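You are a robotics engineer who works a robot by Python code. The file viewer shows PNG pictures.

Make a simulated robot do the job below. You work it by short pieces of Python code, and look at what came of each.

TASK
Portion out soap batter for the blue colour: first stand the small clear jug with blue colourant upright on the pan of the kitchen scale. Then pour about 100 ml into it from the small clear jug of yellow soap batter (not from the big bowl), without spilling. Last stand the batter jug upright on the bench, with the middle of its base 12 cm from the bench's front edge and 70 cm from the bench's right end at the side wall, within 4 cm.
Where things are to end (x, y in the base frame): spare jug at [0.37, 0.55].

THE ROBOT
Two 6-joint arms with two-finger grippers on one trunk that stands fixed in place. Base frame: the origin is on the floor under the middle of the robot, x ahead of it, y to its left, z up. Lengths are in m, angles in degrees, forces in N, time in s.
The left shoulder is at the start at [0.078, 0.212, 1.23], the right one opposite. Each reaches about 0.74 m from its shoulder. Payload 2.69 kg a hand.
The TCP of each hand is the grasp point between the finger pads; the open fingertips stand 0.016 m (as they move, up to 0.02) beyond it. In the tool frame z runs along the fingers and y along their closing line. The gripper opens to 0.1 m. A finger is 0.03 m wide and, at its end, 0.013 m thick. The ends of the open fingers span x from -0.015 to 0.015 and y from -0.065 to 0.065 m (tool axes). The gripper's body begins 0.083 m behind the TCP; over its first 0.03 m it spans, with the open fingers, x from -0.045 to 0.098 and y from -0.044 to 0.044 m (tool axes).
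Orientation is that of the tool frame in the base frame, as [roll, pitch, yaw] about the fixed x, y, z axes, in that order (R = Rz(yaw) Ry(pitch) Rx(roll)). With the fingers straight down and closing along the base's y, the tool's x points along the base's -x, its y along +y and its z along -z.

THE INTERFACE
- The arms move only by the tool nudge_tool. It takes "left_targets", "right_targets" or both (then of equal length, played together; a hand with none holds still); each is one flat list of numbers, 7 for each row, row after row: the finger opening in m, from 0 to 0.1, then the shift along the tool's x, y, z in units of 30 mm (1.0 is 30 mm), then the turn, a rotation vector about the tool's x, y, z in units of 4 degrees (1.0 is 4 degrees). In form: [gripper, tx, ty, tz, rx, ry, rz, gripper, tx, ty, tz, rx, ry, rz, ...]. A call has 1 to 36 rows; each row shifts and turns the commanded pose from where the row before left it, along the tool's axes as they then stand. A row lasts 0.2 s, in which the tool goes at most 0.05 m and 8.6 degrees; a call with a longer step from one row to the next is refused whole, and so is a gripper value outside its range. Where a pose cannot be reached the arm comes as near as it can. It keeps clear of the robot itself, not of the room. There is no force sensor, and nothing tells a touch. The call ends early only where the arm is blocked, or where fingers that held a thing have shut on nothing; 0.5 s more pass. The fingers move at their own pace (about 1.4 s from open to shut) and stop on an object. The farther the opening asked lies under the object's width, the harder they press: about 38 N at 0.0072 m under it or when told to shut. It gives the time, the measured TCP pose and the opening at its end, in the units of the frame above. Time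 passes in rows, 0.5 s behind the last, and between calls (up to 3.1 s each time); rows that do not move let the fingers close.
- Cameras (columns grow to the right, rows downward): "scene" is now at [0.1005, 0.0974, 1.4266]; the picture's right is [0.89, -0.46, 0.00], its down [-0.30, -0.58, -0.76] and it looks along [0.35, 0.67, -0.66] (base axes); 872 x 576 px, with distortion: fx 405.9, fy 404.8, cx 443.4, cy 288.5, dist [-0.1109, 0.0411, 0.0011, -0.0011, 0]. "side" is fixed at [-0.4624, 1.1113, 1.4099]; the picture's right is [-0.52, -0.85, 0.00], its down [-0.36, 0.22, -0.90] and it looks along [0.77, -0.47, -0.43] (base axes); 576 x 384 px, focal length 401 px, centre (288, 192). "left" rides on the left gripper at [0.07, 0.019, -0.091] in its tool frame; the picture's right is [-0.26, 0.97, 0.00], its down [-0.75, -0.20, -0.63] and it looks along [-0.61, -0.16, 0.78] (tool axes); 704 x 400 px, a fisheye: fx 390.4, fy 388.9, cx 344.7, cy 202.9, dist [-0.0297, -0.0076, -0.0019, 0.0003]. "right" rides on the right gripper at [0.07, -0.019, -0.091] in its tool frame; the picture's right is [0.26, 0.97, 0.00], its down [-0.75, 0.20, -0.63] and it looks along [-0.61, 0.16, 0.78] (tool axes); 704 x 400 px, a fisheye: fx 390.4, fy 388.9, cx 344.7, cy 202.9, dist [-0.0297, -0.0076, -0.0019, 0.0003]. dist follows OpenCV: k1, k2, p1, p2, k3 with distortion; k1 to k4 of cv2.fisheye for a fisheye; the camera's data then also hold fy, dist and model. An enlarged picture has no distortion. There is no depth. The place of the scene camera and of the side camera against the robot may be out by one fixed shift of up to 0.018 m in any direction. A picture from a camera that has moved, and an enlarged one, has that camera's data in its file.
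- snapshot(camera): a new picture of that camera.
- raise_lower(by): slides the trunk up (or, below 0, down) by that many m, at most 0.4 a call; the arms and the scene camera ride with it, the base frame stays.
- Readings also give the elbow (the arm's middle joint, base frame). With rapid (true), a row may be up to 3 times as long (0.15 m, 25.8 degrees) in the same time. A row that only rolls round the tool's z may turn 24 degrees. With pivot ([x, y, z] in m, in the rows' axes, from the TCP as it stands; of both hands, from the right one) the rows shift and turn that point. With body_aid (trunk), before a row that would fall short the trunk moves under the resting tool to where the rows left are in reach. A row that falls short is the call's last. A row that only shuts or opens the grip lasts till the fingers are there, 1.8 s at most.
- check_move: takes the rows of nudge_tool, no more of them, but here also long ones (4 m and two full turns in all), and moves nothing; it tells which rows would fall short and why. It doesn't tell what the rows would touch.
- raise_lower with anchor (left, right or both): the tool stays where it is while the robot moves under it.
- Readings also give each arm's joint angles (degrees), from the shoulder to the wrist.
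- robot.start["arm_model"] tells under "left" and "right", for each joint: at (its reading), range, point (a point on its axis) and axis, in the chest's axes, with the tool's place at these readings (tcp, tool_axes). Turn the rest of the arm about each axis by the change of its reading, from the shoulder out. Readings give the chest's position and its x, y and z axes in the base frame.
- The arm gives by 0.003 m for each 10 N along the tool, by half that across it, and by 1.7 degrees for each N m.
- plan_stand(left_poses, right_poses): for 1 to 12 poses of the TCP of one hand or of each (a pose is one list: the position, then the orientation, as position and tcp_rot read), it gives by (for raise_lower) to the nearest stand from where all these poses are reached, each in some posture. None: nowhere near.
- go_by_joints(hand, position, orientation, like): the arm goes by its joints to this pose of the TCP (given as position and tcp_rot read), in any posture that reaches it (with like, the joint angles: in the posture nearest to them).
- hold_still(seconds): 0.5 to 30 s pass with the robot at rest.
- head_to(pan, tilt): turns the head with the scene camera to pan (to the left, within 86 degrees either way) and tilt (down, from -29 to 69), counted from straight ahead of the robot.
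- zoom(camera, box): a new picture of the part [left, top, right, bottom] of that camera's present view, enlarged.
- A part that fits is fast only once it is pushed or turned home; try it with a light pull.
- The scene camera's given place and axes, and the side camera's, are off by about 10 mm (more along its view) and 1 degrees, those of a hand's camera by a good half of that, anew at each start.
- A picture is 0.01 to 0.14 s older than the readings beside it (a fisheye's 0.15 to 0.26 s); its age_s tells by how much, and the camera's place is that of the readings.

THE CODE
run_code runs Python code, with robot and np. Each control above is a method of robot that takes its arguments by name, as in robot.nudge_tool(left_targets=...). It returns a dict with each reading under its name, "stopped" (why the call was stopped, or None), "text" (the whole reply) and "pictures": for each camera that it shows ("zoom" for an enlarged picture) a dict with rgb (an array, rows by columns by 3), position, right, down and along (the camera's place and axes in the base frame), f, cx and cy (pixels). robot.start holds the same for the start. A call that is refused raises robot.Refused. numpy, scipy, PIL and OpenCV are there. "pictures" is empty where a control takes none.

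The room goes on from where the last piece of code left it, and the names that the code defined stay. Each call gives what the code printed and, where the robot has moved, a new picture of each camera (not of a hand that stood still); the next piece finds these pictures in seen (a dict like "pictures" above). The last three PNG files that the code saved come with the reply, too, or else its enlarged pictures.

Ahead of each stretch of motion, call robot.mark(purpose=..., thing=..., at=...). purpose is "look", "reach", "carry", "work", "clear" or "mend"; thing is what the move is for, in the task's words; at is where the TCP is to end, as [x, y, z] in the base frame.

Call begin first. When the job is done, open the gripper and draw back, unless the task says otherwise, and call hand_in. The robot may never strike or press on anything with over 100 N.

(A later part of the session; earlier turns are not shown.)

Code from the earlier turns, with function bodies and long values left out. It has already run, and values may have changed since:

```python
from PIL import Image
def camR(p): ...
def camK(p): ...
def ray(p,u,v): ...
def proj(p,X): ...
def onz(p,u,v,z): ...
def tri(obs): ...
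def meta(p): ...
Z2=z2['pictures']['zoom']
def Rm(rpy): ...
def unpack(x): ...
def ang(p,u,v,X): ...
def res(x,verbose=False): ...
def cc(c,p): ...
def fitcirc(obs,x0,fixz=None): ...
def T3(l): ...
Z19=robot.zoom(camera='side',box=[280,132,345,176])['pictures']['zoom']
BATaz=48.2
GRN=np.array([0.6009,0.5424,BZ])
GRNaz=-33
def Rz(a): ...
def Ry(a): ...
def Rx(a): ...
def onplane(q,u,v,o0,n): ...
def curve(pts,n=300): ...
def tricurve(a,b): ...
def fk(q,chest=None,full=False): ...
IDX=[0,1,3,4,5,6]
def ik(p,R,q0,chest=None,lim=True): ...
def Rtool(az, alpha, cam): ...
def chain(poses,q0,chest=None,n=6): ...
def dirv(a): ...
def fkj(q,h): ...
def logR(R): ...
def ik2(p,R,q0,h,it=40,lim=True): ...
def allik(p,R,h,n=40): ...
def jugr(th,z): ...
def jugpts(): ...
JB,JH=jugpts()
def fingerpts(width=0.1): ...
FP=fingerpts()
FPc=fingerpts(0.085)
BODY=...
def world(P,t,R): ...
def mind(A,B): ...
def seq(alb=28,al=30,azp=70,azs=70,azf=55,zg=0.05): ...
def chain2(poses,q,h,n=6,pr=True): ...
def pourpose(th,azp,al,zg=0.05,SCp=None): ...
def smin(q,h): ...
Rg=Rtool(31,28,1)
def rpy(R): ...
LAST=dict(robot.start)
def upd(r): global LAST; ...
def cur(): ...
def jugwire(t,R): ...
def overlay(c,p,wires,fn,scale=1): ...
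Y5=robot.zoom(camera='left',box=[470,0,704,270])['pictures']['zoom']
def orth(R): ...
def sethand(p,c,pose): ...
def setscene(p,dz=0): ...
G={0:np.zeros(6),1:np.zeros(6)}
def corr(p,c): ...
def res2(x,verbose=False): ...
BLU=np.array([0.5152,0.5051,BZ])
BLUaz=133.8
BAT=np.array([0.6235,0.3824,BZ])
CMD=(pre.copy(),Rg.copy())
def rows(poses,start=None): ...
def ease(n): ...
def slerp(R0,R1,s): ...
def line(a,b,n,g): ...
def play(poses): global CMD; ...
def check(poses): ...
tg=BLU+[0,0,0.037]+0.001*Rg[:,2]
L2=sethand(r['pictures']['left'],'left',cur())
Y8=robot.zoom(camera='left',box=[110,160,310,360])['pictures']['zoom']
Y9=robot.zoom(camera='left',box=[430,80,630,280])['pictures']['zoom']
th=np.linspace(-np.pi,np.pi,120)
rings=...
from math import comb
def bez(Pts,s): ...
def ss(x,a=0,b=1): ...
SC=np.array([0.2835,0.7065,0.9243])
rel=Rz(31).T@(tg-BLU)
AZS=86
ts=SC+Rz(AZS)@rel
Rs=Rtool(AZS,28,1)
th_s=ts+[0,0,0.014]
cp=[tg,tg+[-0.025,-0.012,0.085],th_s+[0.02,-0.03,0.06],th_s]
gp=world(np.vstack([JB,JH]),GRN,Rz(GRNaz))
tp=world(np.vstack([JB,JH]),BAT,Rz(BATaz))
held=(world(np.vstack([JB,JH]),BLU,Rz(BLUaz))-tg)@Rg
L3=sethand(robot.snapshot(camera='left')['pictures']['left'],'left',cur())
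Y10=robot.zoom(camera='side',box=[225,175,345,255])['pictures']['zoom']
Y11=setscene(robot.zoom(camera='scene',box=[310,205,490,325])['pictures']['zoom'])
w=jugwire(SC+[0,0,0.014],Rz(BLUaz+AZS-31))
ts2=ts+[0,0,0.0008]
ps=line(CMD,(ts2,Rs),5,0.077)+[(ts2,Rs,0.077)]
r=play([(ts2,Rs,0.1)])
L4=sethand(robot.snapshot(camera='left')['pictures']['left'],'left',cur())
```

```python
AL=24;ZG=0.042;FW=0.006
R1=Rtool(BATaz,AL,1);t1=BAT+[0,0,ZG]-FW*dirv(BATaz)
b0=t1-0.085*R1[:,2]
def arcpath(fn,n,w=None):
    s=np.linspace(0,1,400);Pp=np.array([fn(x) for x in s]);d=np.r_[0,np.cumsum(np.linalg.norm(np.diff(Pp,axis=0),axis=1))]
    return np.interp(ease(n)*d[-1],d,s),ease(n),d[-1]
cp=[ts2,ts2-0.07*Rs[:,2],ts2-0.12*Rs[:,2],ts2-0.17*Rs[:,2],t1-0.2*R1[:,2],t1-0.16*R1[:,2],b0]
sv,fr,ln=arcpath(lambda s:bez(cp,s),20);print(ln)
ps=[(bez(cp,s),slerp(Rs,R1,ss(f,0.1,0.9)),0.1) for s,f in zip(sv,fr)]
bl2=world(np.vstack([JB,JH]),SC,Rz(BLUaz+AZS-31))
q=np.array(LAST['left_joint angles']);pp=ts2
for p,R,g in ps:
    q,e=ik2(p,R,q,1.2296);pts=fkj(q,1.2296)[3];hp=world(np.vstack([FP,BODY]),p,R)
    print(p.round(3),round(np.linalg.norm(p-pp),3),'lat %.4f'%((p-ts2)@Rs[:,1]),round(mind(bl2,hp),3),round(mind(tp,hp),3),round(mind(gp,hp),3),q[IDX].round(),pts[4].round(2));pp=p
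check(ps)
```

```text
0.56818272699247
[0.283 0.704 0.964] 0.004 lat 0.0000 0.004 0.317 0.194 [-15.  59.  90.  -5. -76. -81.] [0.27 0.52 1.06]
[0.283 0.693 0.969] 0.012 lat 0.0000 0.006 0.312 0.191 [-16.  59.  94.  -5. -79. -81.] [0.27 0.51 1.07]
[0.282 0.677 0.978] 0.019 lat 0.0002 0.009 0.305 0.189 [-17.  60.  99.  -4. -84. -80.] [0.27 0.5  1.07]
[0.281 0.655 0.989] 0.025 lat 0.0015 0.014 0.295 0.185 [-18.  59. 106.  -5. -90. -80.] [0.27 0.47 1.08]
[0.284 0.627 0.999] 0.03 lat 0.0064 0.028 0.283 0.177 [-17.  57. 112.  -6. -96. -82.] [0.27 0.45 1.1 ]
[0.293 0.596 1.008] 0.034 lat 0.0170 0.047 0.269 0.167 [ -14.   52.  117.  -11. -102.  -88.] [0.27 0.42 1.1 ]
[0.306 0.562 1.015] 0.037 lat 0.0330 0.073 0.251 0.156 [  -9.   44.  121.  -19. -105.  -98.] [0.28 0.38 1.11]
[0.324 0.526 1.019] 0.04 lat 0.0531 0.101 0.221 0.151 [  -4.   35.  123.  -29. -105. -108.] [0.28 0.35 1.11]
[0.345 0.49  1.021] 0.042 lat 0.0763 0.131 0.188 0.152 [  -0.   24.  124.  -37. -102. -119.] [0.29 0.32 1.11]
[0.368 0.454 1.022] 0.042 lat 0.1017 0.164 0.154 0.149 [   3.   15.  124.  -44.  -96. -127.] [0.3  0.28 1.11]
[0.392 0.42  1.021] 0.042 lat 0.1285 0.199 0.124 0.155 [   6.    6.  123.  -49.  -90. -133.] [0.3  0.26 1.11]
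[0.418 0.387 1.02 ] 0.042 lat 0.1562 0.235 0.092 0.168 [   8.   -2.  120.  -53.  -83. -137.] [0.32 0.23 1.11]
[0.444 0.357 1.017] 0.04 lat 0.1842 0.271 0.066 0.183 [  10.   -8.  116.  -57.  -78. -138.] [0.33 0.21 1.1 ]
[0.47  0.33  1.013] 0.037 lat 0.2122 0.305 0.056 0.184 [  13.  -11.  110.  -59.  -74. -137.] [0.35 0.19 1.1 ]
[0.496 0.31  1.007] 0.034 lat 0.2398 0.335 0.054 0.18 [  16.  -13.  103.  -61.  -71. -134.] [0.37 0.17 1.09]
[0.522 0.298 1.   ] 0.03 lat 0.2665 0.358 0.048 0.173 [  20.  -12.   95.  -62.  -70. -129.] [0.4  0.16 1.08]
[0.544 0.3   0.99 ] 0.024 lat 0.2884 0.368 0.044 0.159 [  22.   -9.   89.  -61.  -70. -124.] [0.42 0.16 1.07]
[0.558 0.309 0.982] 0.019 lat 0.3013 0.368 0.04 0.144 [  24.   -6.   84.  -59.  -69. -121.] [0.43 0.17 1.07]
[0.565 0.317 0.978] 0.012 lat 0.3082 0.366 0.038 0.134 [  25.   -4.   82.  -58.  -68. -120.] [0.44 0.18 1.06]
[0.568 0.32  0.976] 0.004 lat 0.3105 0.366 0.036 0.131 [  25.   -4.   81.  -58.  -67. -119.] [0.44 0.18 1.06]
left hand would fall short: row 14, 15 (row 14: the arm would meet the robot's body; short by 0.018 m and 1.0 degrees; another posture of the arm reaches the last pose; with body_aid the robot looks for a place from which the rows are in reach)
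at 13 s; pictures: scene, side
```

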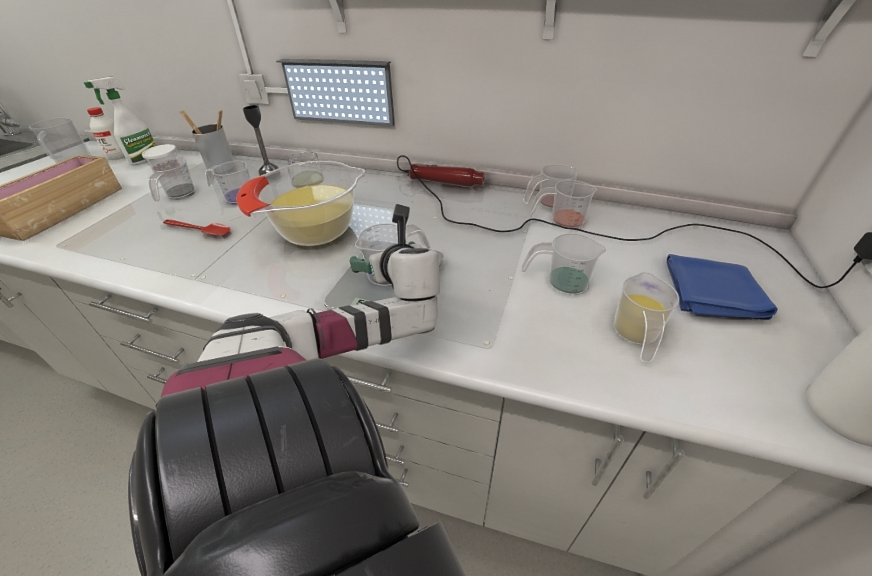

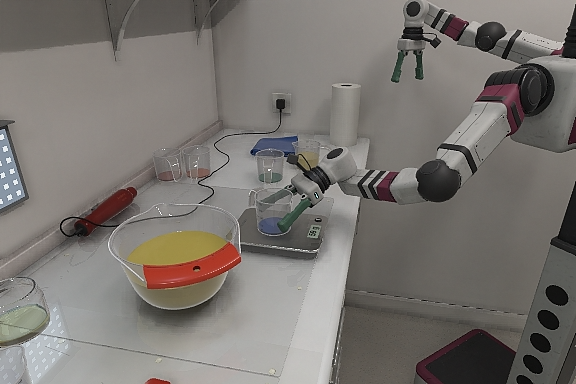

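```python
b0=t1-0.075*R1[:,2]
cp=[ts2,ts2-0.06*Rs[:,2],ts2-0.11*Rs[:,2],ts2-0.15*Rs[:,2],t1-0.125*R1[:,2]+[0,0,0.04],t1-0.12*R1[:,2]+[0,0,0.02],b0]
sv,fr,ln=arcpath(lambda s:bez(cp,s),19);print(ln)
ps=[(bez(cp,s),slerp(Rs,R1,ss(f,0.1,0.75)),0.1) for s,f in zip(sv,fr)]
q=np.array(LAST['left_joint angles']);pp=ts2
for p,R,g in ps:
    q,e=ik2(p,R,q,1.2296);pts=fkj(q,1.2296)[3];hp=world(np.vstack([FP,BODY]),p,R)
    print(p.round(3),round(np.linalg.norm(p-pp),3),'lat %.4f'%((p-ts2)@Rs[:,1]),round(mind(bl2,hp),3),round(mind(tp,hp),3),round(mind(gp,hp),3),q[IDX].round(),pts[4].round(2));pp=p
check(ps+line((b0,R1),(t1,R1),6,0.1))
```

```text
0.5412421081568233
[0.283 0.704 0.964] 0.004 lat 0.0000 0.004 0.317 0.194 [-15.  59.  90.  -5. -77. -81.] [0.27 0.52 1.06]
[0.283 0.693 0.969] 0.012 lat 0.0000 0.006 0.312 0.191 [-16.  59.  94.  -5. -80. -81.] [0.27 0.51 1.07]
[0.282 0.675 0.978] 0.019 lat 0.0004 0.009 0.304 0.188 [-17.  60. 100.  -4. -84. -80.] [0.27 0.49 1.07]
[0.283 0.652 0.989] 0.026 lat 0.0032 0.015 0.293 0.183 [-17.  59. 106.  -5. -90. -81.] [0.27 0.47 1.09]
[0.29  0.624 1.   ] 0.031 lat 0.0120 0.026 0.278 0.172 [-16.  56. 112.  -8. -96. -84.] [0.27 0.44 1.1 ]
[0.304 0.593 1.008] 0.035 lat 0.0279 0.044 0.262 0.156 [ -12.   51.  117.  -13. -100.  -91.] [0.28 0.41 1.1 ]
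[0.323 0.56  1.014] 0.038 lat 0.0495 0.067 0.237 0.142 [  -8.   43.  120.  -20. -101. -100.] [0.28 0.38 1.11]
[0.346 0.527 1.017] 0.041 lat 0.0749 0.093 0.202 0.134 [  -5.   35.  122.  -27.  -98. -110.] [0.29 0.35 1.11]
[0.372 0.493 1.02 ] 0.042 lat 0.1028 0.125 0.163 0.132 [  -1.   27.  123.  -32.  -94. -119.] [0.29 0.33 1.11]
[0.399 0.46  1.021] 0.043 lat 0.1321 0.16 0.127 0.129 [   2.   19.  123.  -36.  -89. -128.] [0.3  0.3  1.11]
[0.427 0.429 1.021] 0.042 lat 0.1621 0.199 0.095 0.137 [   6.   12.  121.  -39.  -84. -134.] [0.31 0.28 1.11]
[0.454 0.399 1.019] 0.041 lat 0.1918 0.237 0.064 0.147 [   9.    5.  117.  -43.  -79. -138.] [0.33 0.26 1.1 ]
[0.481 0.371 1.017] 0.038 lat 0.2205 0.274 0.035 0.148 [  14.   -0.  111.  -48.  -76. -137.] [0.36 0.23 1.1 ]
[0.507 0.348 1.012] 0.035 lat 0.2476 0.307 0.027 0.145 [  18.   -4.  104.  -52.  -74. -134.] [0.38 0.21 1.1 ]
[0.53  0.329 1.006] 0.031 lat 0.2724 0.336 0.023 0.144 [  21.   -5.   96.  -55.  -72. -130.] [0.41 0.19 1.09]
[0.551 0.318 0.996] 0.025 lat 0.2939 0.357 0.031 0.141 [  24.   -6.   89.  -57.  -71. -125.] [0.43 0.18 1.08]
[0.565 0.319 0.984] 0.019 lat 0.3080 0.365 0.037 0.133 [  25.   -4.   83.  -57.  -69. -121.] [0.44 0.18 1.07]
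[0.572 0.325 0.975] 0.012 lat 0.3142 0.364 0.032 0.125 [  26.   -3.   80.  -57.  -67. -119.] [0.45 0.18 1.06]
[0.574 0.327 0.972] 0.004 lat 0.3161 0.363 0.03 0.122 [  26.   -2.   79.  -57.  -67. -118.] [0.45 0.19 1.06]
every row is in reach
at 13 s; pictures: scene, side
```

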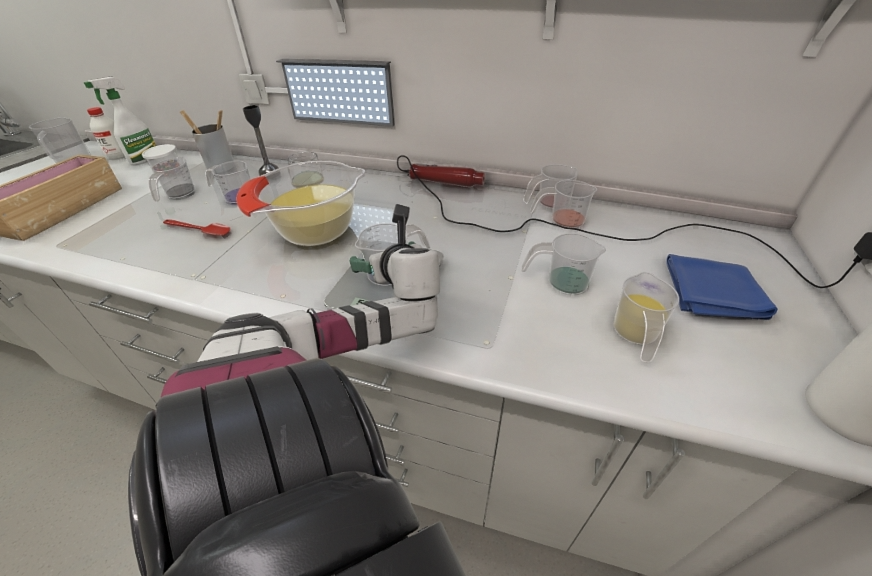

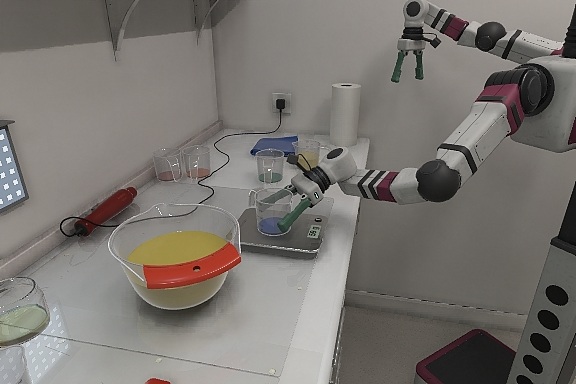

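```python
robot.mark(purpose='reach',thing='small clear jug of yellow soap batter',at=t1.round(4).tolist())
r=play(ps)
G[2]=np.zeros(6)
PL5=CMD
L5=sethand(robot.snapshot(camera='left')['pictures']['left'],'left',PL5);L5['grp']=1
Y14=robot.zoom(camera='side',box=[234,180,330,244])['pictures']['zoom']
Y15=setscene(robot.zoom(camera='scene',box=[310,205,490,325])['pictures']['zoom'])
w=jugwire(SC,Rz(BLUaz+AZS-31))
overlay('side',Y14,w,'o1.png',1.5);overlay('scene',Y15,w,'o2.png');overlay('left',L5,jugwire(BAT,Rz(BATaz)),'o3.png',1.5)
```

```text
stopped None | t 16.7 pos [0.574, 0.3259, 0.9709] rot [179.6, -65.9, 48.5] w 0.1001 q [26.0, -2.3, 0.0, 78.7, -56.4, -66.6, -117.9] chest [0.0012, 0.0002, 1.2296]
err mm [ 0.2 -1.  -0.9] deg [-0.18 -0.06 -0.07]
at 17 s; pictures: scene, left, side, o1.png, o2.png, o3.png
```

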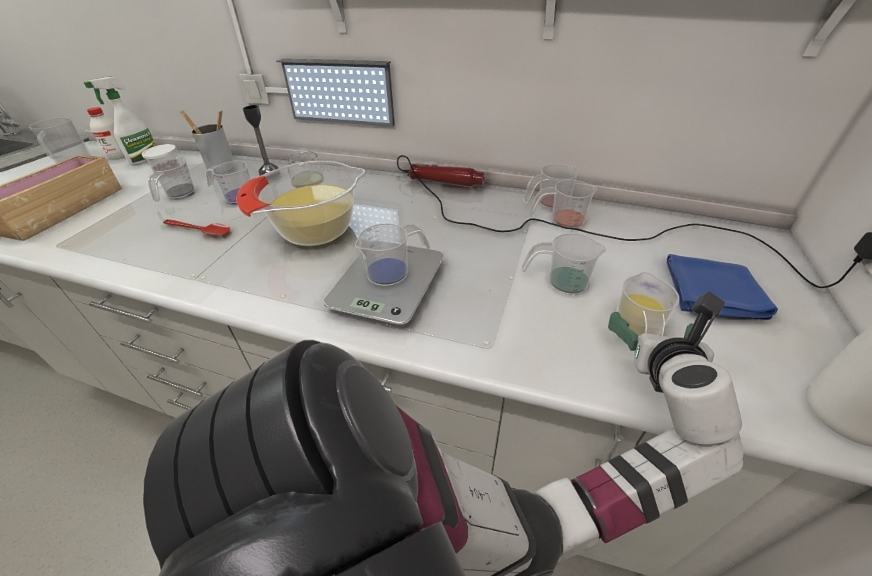

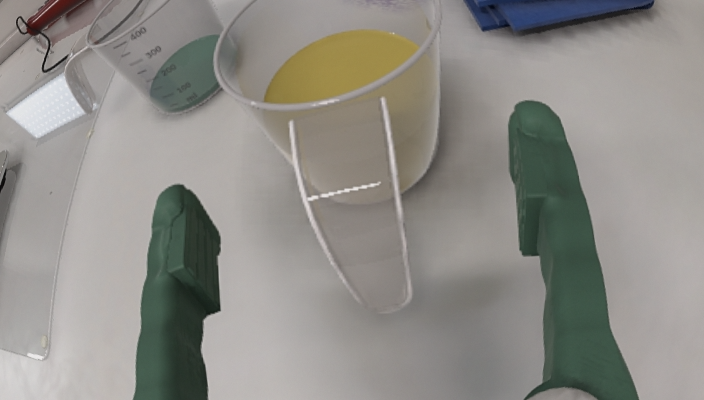

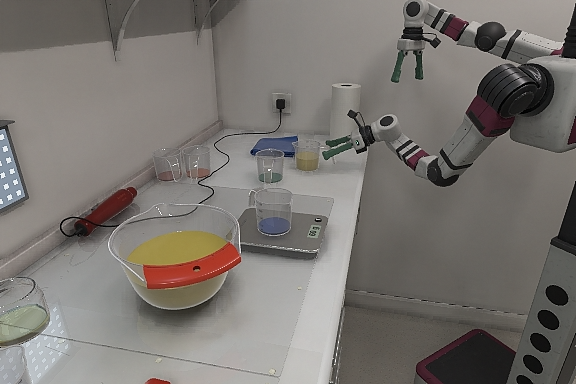

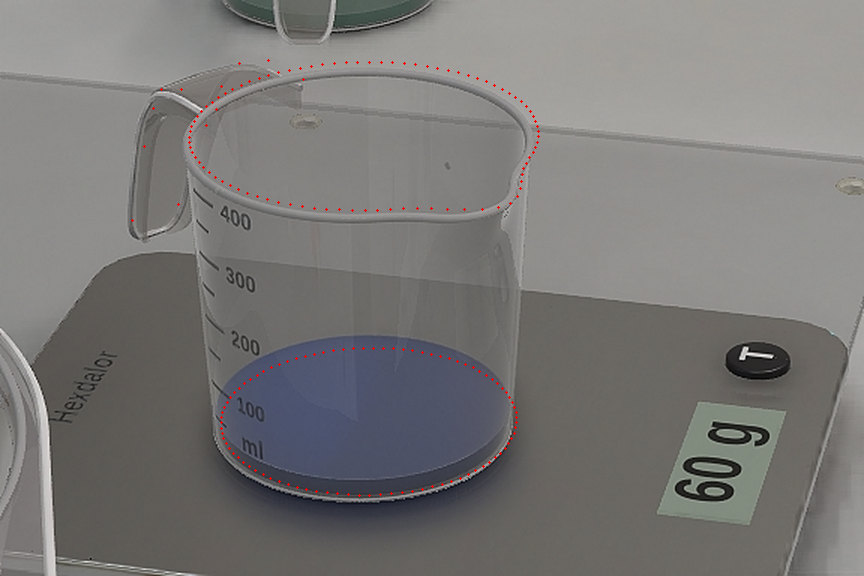

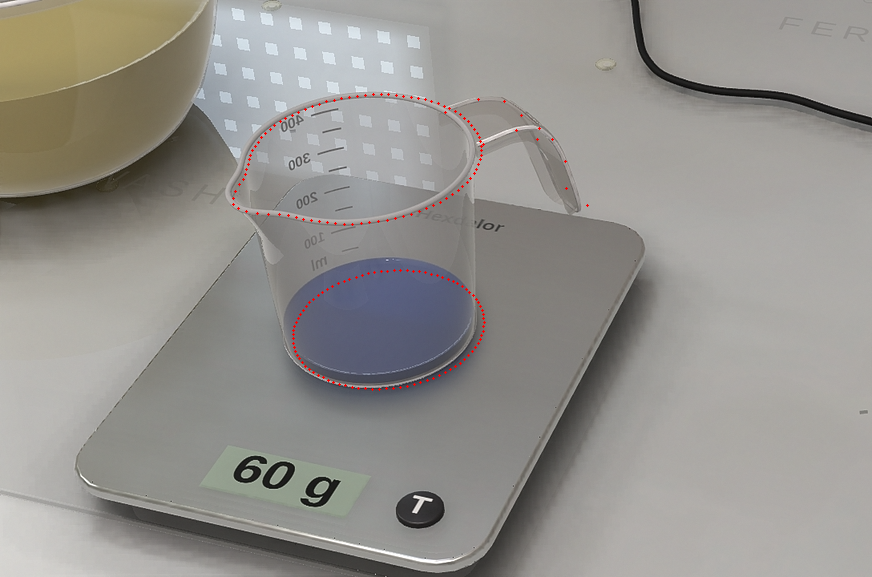

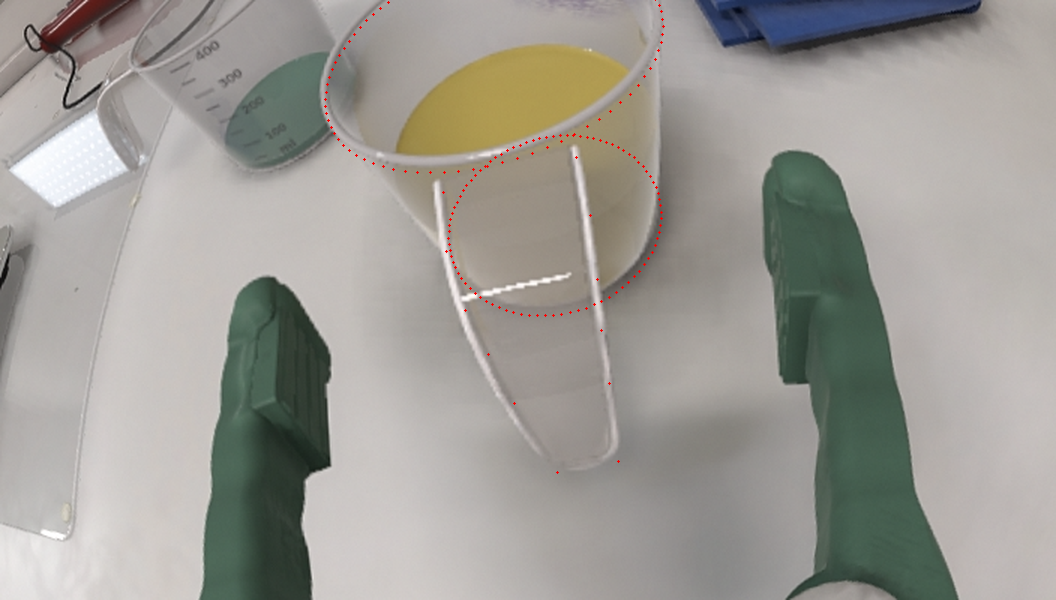

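```python
print('level',fitcirc([('left',L5,[(266,95),(280,68),(310,43),(350,31),(385,32),(415,43)]),('side',Z19,[(150,190),(180,178),(240,173),(300,180),(335,193),(260,240),(300,234),(335,222)]),
  ('left',Y5,[(140,228),(190,253),(250,259),(310,248),(220,108),(280,100),(340,110)]),('scene',Z2,[(460,288),(500,286),(550,300),(590,326)])],[0.623,0.382,0.94,0.04]))
print('blue rim on scale',fitcirc([('scene',Y15,[(270,121),(330,97),(385,93),(440,105),(472,132),(470,172),(430,205),(370,222),(310,219)]),('side',Y14,[(x/1.5,y/1.5) for x,y in [(187,145),(215,105),(280,80),(370,71),(460,83),(515,112),(215,188),(280,211),(350,217)]])],[0.283,0.707,1.01,0.044]))
t1=t1+0.001*dirv(BATaz)
ps=line(CMD,(t1,R1),7,0.1)+[(t1,R1,0.1),(t1,R1,0.07)]
r=play(ps)
L6=sethand(robot.snapshot(camera='left')['pictures']['left'],'left',CMD);L6['grp']=1
Y16=robot.zoom(camera='side',box=[276,122,372,186])['pictures']['zoom']
Y17=setscene(robot.zoom(camera='scene',box=[580,255,730,355])['pictures']['zoom'])
w=jugwire(BAT,Rz(BATaz))
overlay('side',Y16,w,'o1.png',1.5);overlay('scene',Y17,w,'o2.png');overlay('left',L6,w,'o3.png',1.5)
```

```text
level (array([0.6233, 0.3849, 0.9425, 0.0415]), 2.55)
blue rim on scale (array([0.2826, 0.7093, 1.0083, 0.0447]), 1.6)
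stopped None | t 19.5 pos [0.6198, 0.378, 0.9433] rot [-179.9, -66.2, 48.2] w 0.0838 q [33.0, 7.3, 0.0, 58.1, -52.5, -57.2, -106.4] chest [0.0011, 0.0001, 1.2297]
err mm [-0.4 -0.7  2. ] deg [ 0.18 -0.1   0.09]
at 20 s; pictures: scene, left, side, o1.png, o2.png, o3.png
```

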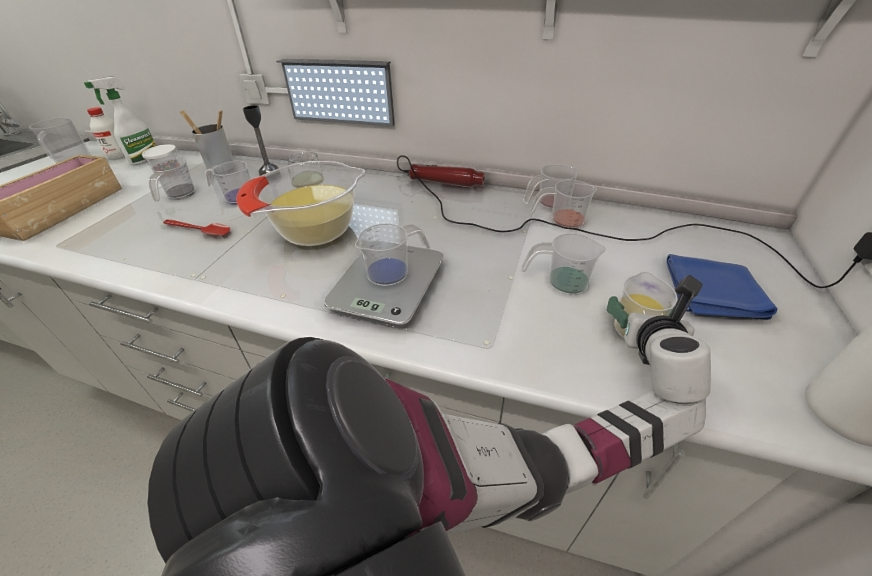

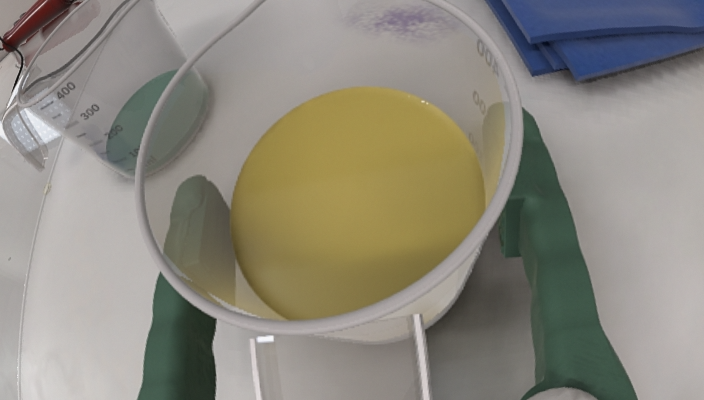

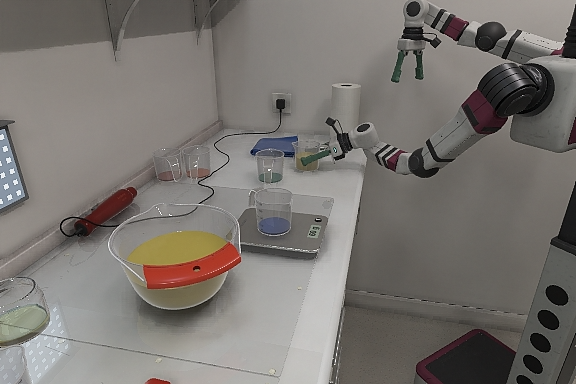

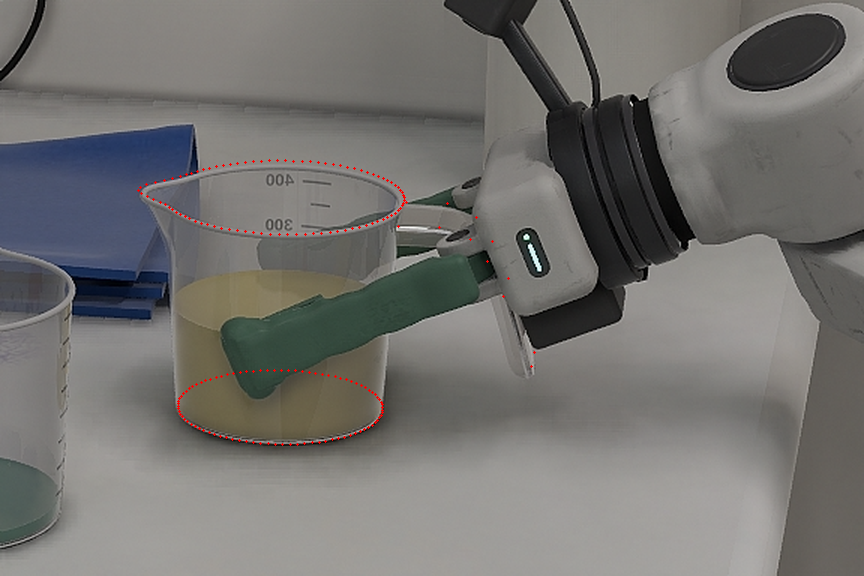

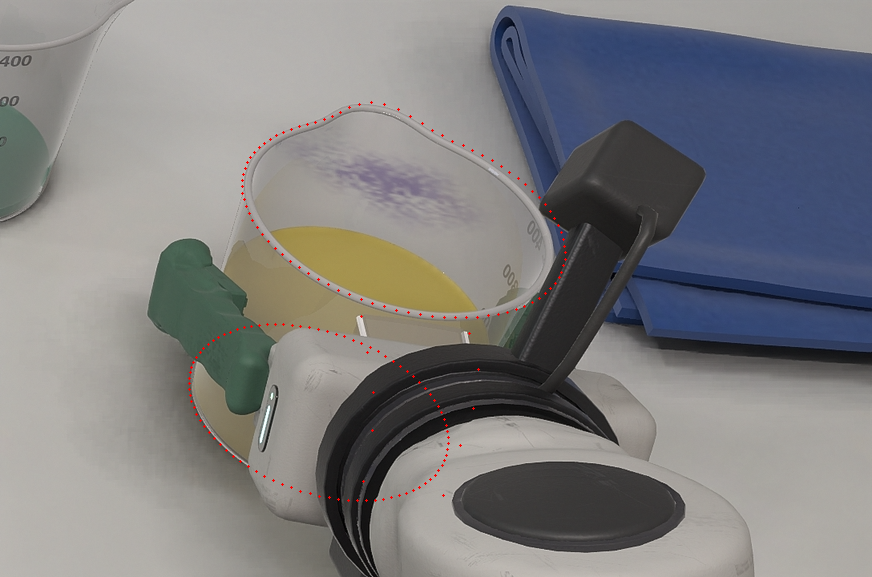

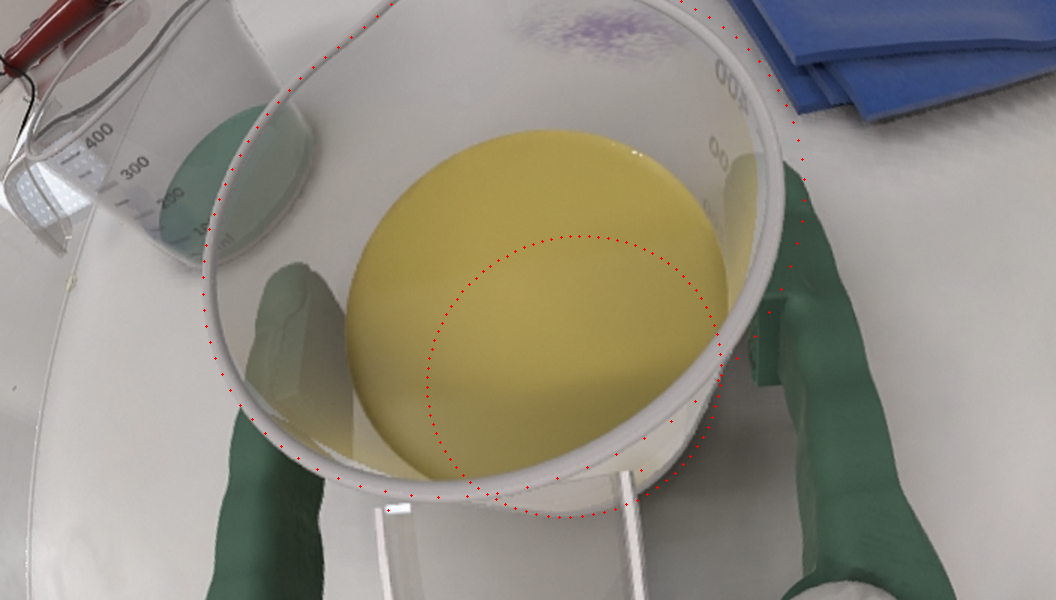

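```python
HJ=0.0835
g=np.arange(-0.06,0.06,0.001)+0.0005;gz=np.arange(0.0015,HJ,0.001)+0.0005
X_,Y_,Z_=np.meshgrid(g,g,gz,indexing='ij');TH=np.arctan2(Y_,X_)
rin=0.0385+0.0045*Z_/HJ+0.0105*np.exp(-(TH/np.radians(15))**2)*np.clip((Z_-0.058)/0.0255,0,1)**1.5
m=np.hypot(X_,Y_)<rin;vx,vz=X_[m],Z_[m]
def vkeep(th,lipr=0.0535,head=0):
    a=np.radians(th);hgt=-(vx-lipr)*np.sin(a)+(vz-HJ)*np.cos(a);return float(np.clip((head-hgt)/0.001+0.5,0,1).sum()*1e-3)
print('V0',(vz<0.0432).sum()*1e-3,'400 mark',(vz<0.079).sum()*1e-3)
for th in range(34,72,3): print(th,round(vkeep(th)),round(vkeep(th,head=0.002)),round(vkeep(th,0.043)))
TGT=np.array([0.283,0.7085,1.0085]);AZP=95
LIP=np.array([0.0545,0,HJ]);GL=np.array([-0.0055,0,ZG+0.0008])
def pp_(th):
    lz=np.interp(th,[20,30,38,48,58,75],[0.052,0.044,0.037,0.028,0.022,0.02]);back=np.interp(th,[15,25,35,75],[0.05,0.026,0.014,0.014])
    Rj=Rz(AZP)@Ry(th);lip=TGT+[0,0,lz]-back*dirv(AZP)
    return lip+Rj@(GL-LIP),Rtool(AZP,AL+th,1)
bl2=world(np.vstack([JB,JH]),TGT-[0,0,0.085],Rz(188))
heldb=(np.vstack([JB,JH])*[1,1,0.985]-GL)@Rtool(0,AL,1)
H2=1.2296+0.125
q=np.array(LAST['left_joint angles'])
q,_=chain2([('lift',t1+[0,0,0.125],R1),('pre',*pp_(15))],q,H2)
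for th in range(15,76,5):
    p,R=pp_(th);q,e=ik2(p,R,q,H2);hp=world(np.vstack([heldb,FPc,BODY]),p,R)
    print(th,p.round(3),q[IDX].round(),'%.4f smin %.3f clear %.4f low %.3f'%(e,smin(q,H2),mind(bl2,hp),hp[:,2].min()))
```

```text
V0 208.15200000000002 400 mark 401.456
34 233 246 272
37 211 225 254
40 188 202 235
43 163 177 215
46 138 152 193
49 115 128 170
52 95 107 149
55 76 87 129
58 59 69 110
61 45 53 92
64 32 39 76
67 21 28 62
70 13 18 49
lift [  33.    7.   58.  -53.  -57. -106.] err 0.0000 smin 0.062 elbow [0.26 0.23 1.13] wrist [0.5  0.24 1.15]
pre [ -6.  40. 100. -11. -99. -86.] err 0.0000 smin 0.074 elbow [0.07 0.4  1.13] wrist [0.31 0.43 1.17]
15 [0.293 0.59  1.037] [ -6.  40. 100. -11. -99. -86.] 0.0000 smin 0.082 clear 0.0291 low 0.984
20 [0.292 0.601 1.043] [  -7.   47.  102.    1. -100.  -83.] 0.0000 smin 0.073 clear 0.0221 low 0.987
25 [0.292 0.611 1.045] [ -8.  53. 103.  13. -98. -80.] 0.0000 smin 0.067 clear 0.0140 low 0.987
30 [0.291 0.617 1.047] [-10.  59. 103.  23. -95. -78.] 0.0000 smin 0.062 clear 0.0112 low 0.987
35 [0.291 0.622 1.049] [-11.  65. 102.  34. -91. -77.] 0.0000 smin 0.058 clear 0.0082 low 0.988
40 [0.291 0.623 1.051] [-12.  70. 101.  43. -88. -76.] 0.0000 smin 0.055 clear 0.0095 low 0.989
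45 [0.29  0.624 1.053] [-13.  74.  99.  52. -84. -78.] 0.0000 smin 0.052 clear 0.0102 low 0.990
50 [0.29  0.625 1.055] [-13.  77.  96.  60. -81. -81.] 0.0000 smin 0.049 clear 0.0109 low 0.993
55 [0.29  0.627 1.058] [-12.  80.  91.  69. -79. -85.] 0.0000 smin 0.047 clear 0.0120 low 0.996
60 [0.29  0.63  1.062] [-10.  81.  86.  76. -79. -91.] 0.0000 smin 0.045 clear 0.0135 low 1.001
65 [0.29  0.633 1.067] [ -7.  81.  80.  81. -82. -97.] 0.0000 smin 0.043 clear 0.0163 low 1.008
70 [0.289 0.636 1.072] [  -2.   80.   72.   85.  -86. -104.] 0.0000 smin 0.040 clear 0.0190 low 1.014
75 [0.289 0.64  1.076] [   5.   78.   61.   86.  -92. -111.] 0.0000 smin 0.034 clear 0.0215 low 1.021
at 20 s; pictures: none, as the robot has not moved
```

```python
robot.mark(purpose='carry',thing='small clear jug of yellow soap batter',at=pp_(30)[0].round(4).tolist())
r=upd(robot.raise_lower(by=0.125))
H2=r['chest position'][2];CMD=(t1+[0,0,H2-1.2296],R1);print(CMD[0])
L7=sethand(robot.snapshot(camera='left')['pictures']['left'],'left',CMD);L7['grp']=1
pe,Re=pp_(30)
cp=[CMD[0],CMD[0]+[-0.12,0.06,-0.005],pe+[0.01,-0.09,0.0],pe]
n=24
ps=[]
for i,s in enumerate(ease(n)):
    u=(i+1)/n
    ps.append((bez(cp,s),Rtool(BATaz+(AZP-BATaz)*ss(u,0.0,0.85),AL+30*ss(u,0.5,1.0),1),0.07))
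for p,R,g in ps:
    hp=world(np.vstack([heldb,FPc,BODY]),p,R);print(p.round(3),round(mind(bl2,hp),3),round(mind(gp,hp),3),end=' | ')
check(ps+[(*pp_(th),0.07) for th in range(33,64,3)])
```

```text
stopped None | t 21.6 pos [0.62, 0.3788, 1.0653] rot [-179.9, -65.8, 48.2] w 0.0832 q [32.9, 7.2, 0.0, 58.0, -52.4, -57.2, -106.4] chest [0.0015, 0.0002, 1.3538]
[0.6202 0.3787 1.0655]
[0.618 0.38  1.065] 0.36 0.083 | [0.613 0.382 1.065] 0.355 0.08 | [0.604 0.387 1.065] 0.346 0.075 | [0.592 0.392 1.064] 0.335 0.07 | [0.577 0.4   1.064] 0.321 0.064 | [0.559 0.409 1.063] 0.304 0.06 | [0.538 0.419 1.062] 0.284 0.057 | [0.516 0.431 1.06 ] 0.261 0.059 | [0.491 0.443 1.059] 0.237 0.065 | [0.465 0.457 1.058] 0.212 0.076 | [0.44  0.471 1.056] 0.188 0.091 | [0.414 0.486 1.055] 0.166 0.106 | [0.39  0.502 1.053] 0.142 0.119 | [0.368 0.517 1.052] 0.119 0.129 | [0.349 0.533 1.051] 0.098 0.14 | [0.332 0.547 1.05 ] 0.08 0.151 | [0.319 0.562 1.049] 0.064 0.162 | [0.309 0.575 1.048] 0.05 0.172 | [0.301 0.586 1.048] 0.038 0.179 | [0.296 0.597 1.047] 0.028 0.185 | [0.293 0.605 1.047] 0.021 0.189 | [0.292 0.611 1.047] 0.016 0.191 | [0.291 0.615 1.047] 0.012 0.192 | [0.291 0.617 1.047] 0.011 0.192 | every row is in reach
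at 22 s; pictures: scene, right, left, side
```

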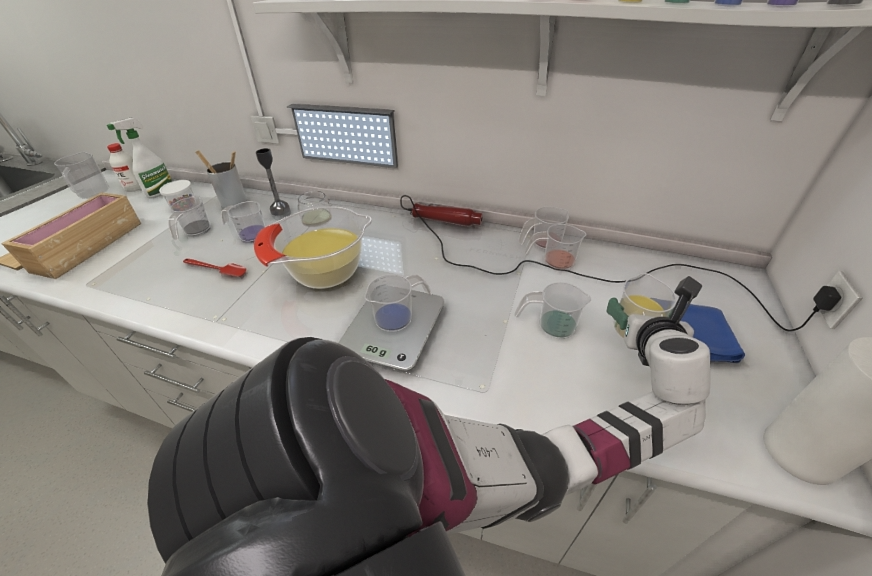

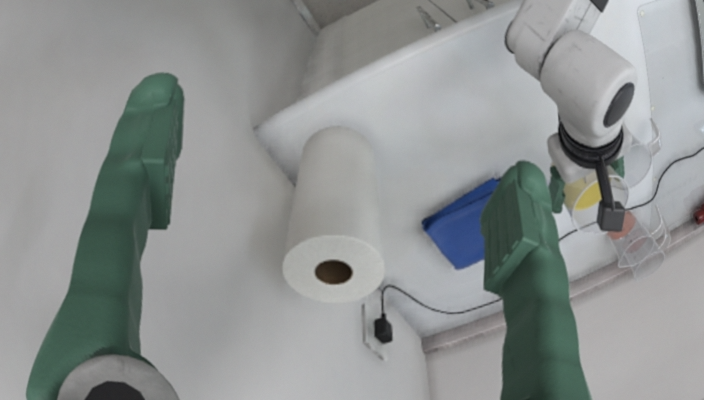

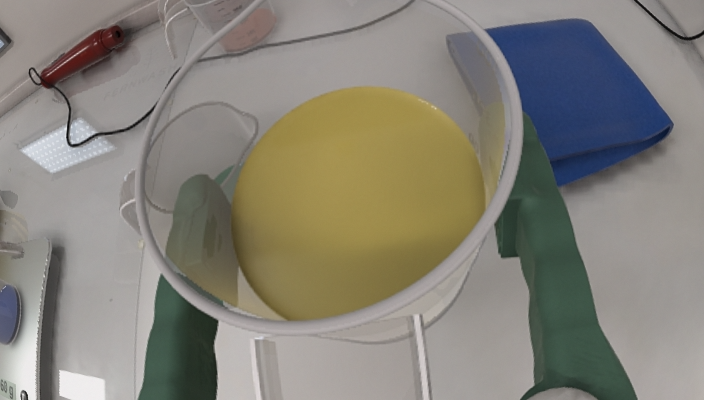

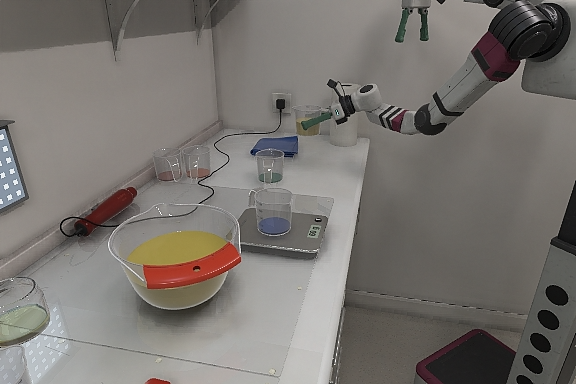

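```python
r=play(ps)
def look(th,tag=''):
    global Ys,Yc,Ll
    Ll=sethand(robot.snapshot(camera='left')['pictures']['left'],'left',CMD);Ll['grp']=1
    Ys=robot.zoom(camera='side',box=[225,145,375,245])['pictures']['zoom']
    Yc=setscene(robot.zoom(camera='scene',box=[330,235,510,355])['pictures']['zoom'],H2-1.2296)
    Rj=CMD[1]@Rtool(0,AL,1).T
    w=[x for x in jugwire(CMD[0]-Rj@GL-Rj@[0,0,0.001],Rj)]+jugwire(TGT-[0,0,0.085],Rz(188))[1:2]
    overlay('side',Ys,w,'o1.png',2);overlay('scene',Yc,w,'o2.png')
look(30)
```

```text
stopped None | t 27.1 pos [0.2909, 0.6154, 1.0495] rot [180.0, -36.2, 95.0] w 0.0832 q [-10.0, 59.7, 0.0, 103.5, 23.3, -96.0, -77.2] chest [-0.0, 0.0011, 1.3541]
err mm [-0.1 -1.1  2.2] deg [0.2  0.02 0.  ]
at 27 s; pictures: scene, left, side, o1.png, o2.png
```

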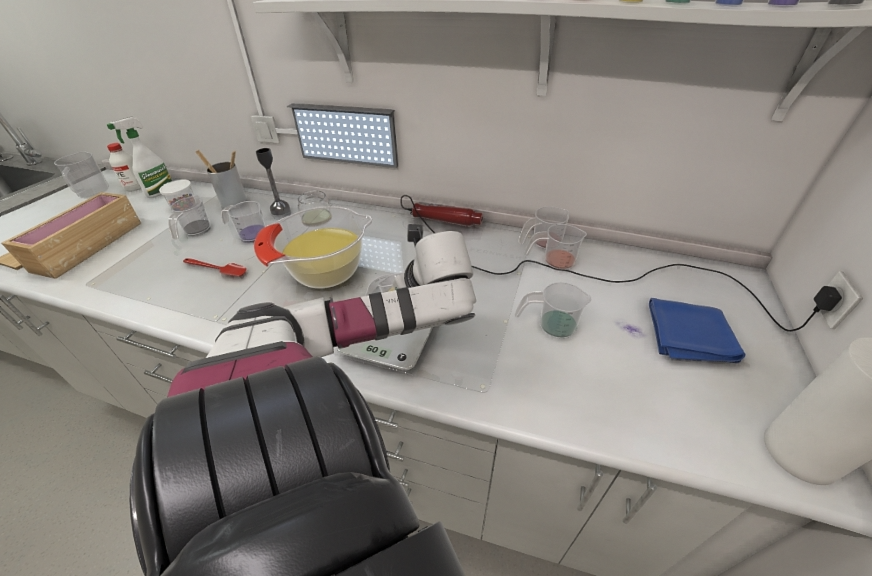

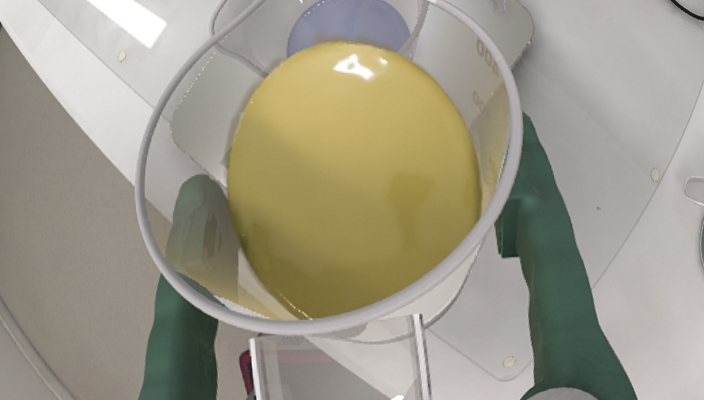

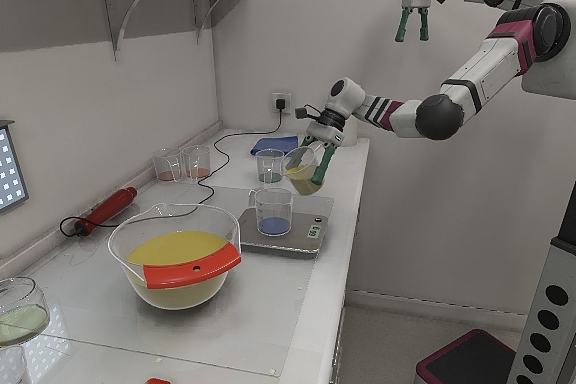

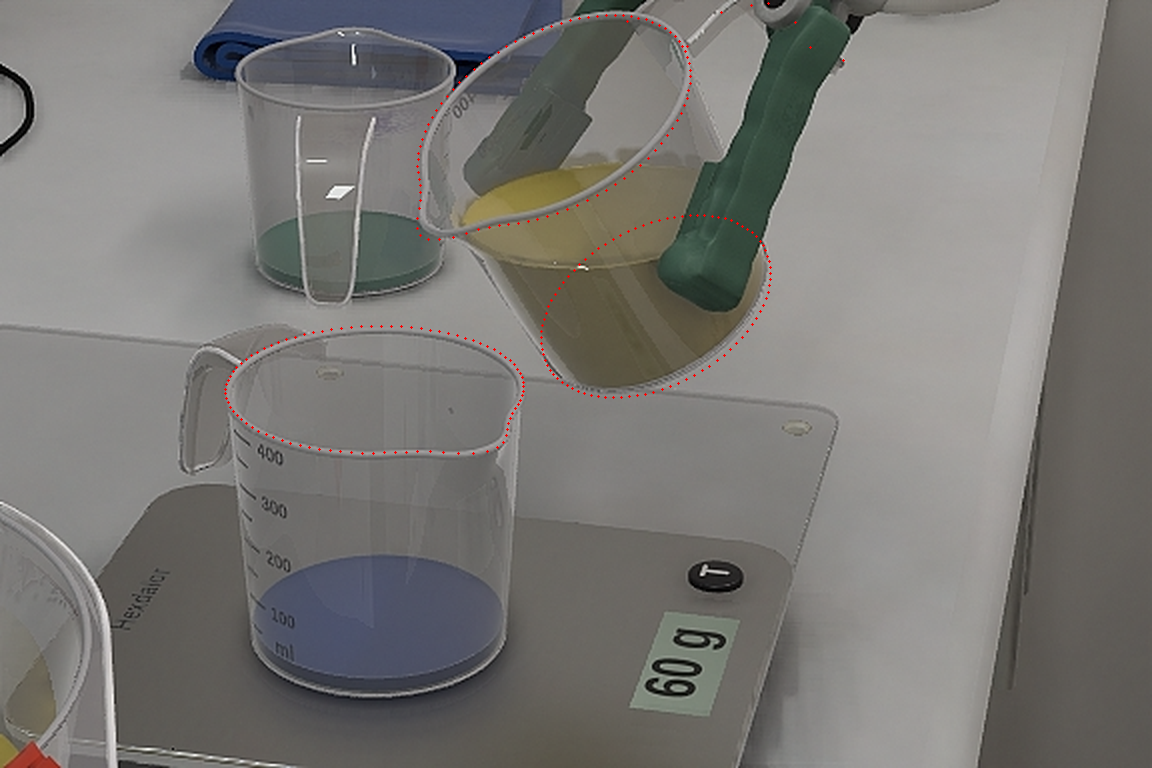

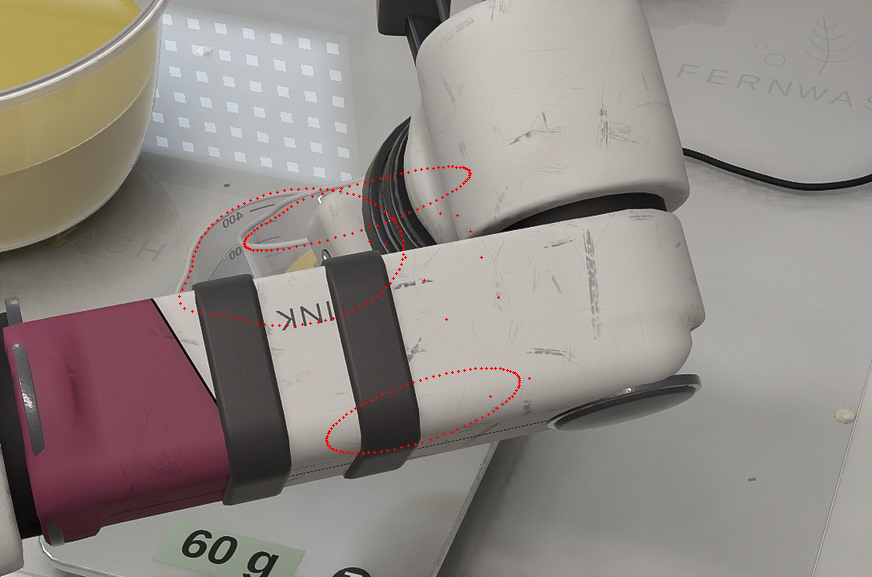

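```python
robot.mark(purpose='work',thing='small clear jug of yellow soap batter',at=pp_(52)[0].round(4).tolist())
ths=[30.6,32,33.7,35.4,37,38.4,39.6,40.7,41.7,42.6,43.5,44.3,45.1,45.8,46.4,46.8,47]
r=play([(*pp_(t),0.07) for t in ths])
Ya=robot.zoom(camera='side',box=[225,150,360,240])['pictures']['zoom']
```

```text
stopped None | t 31.1 pos [0.2895, 0.6239, 1.0549] rot [-179.9, -19.2, 95.0] w 0.0832 q [-13.7, 76.4, 0.0, 98.0, 56.2, -82.5, -78.1] chest [0.0002, 0.0012, 1.3541]
err mm [-0.9 -0.2  1.4] deg [0.19 0.11 0.03]
at 32 s; pictures: scene, left, side, 075_zoom.png
```

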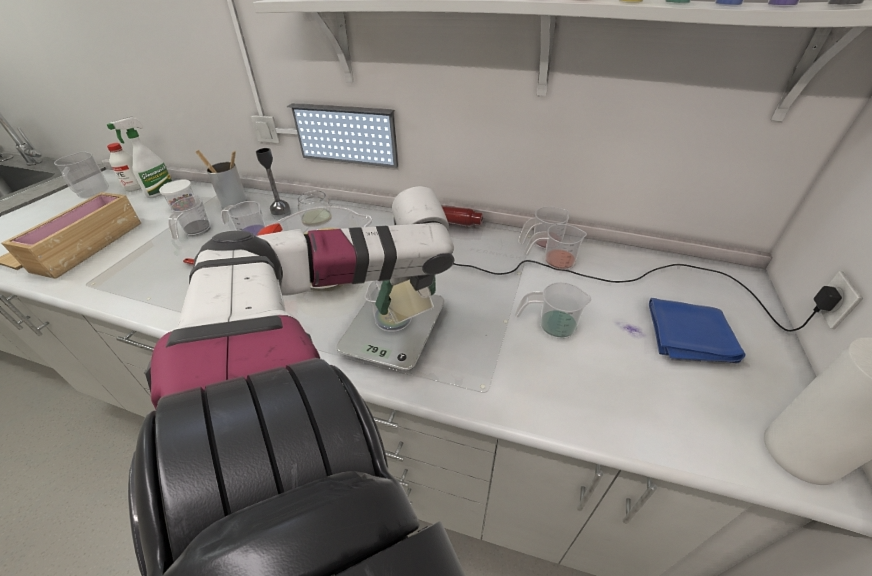

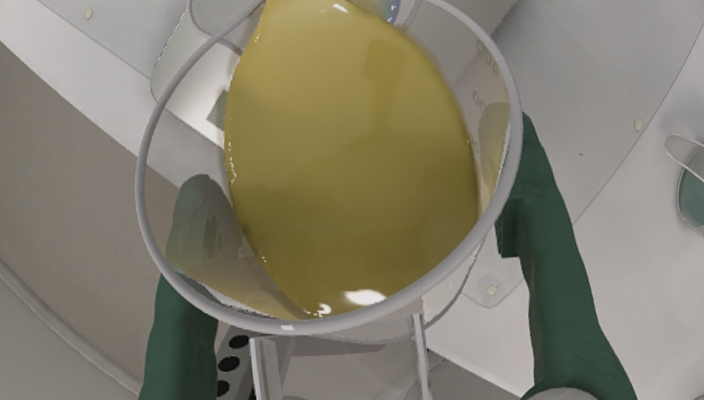

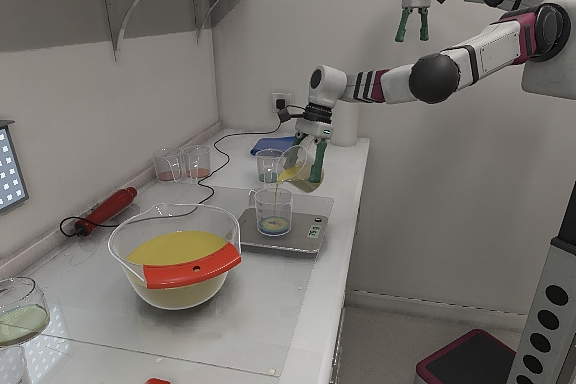

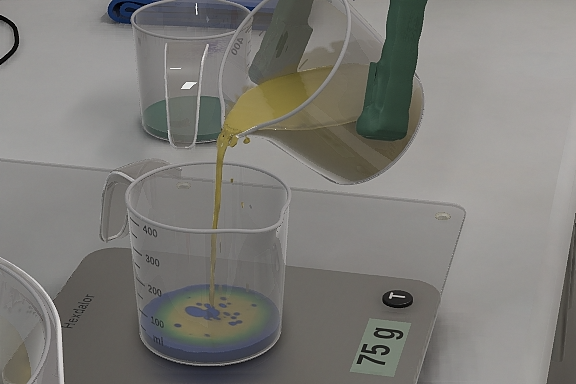

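```python
r=robot.zoom(camera='side',box=[225,150,360,240]);print(r['text'])
```

```text
4.27 times; it has an f, cx and cy of its own
at 33 s; pictures: 077_zoom.png
```

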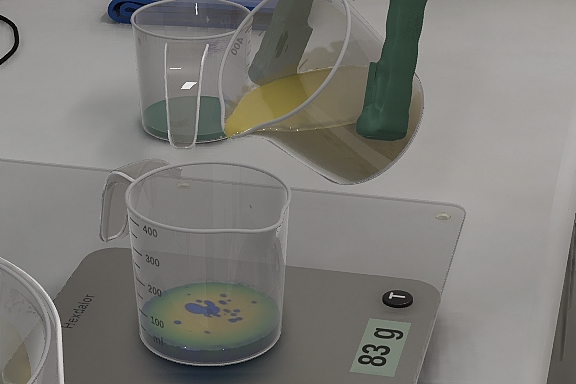

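```python
print([(th,round(208-vkeep(th,head=0.007)),round(208-vkeep(th,0.043))) for th in (47,53,55,56,57,58,59)])
ths=[47.7,49,50.3,51.5,52.6,53.5,54.2,54.7,55]
r=play([(*pp_(t),0.07) for t in ths])
Ya=robot.zoom(camera='side',box=[225,150,360,240])['pictures']['zoom']
```

```text
[(47, 28, 23), (53, 76, 66), (55, 90, 79), (56, 97, 86), (57, 104, 92), (58, 110, 98), (59, 116, 104)]
stopped None | t 35.2 pos [0.29, 0.627, 1.0597] rot [-179.7, -11.1, 95.0] w 0.0832 q [-12.5, 80.3, 0.0, 91.9, 69.0, -79.5, -84.7] chest [-0.0001, 0.001, 1.3541]
err mm [-0.1 -0.1  1.6] deg [0.07 0.3  0.06]
at 36 s; pictures: scene, left, side, 079_zoom.png
```

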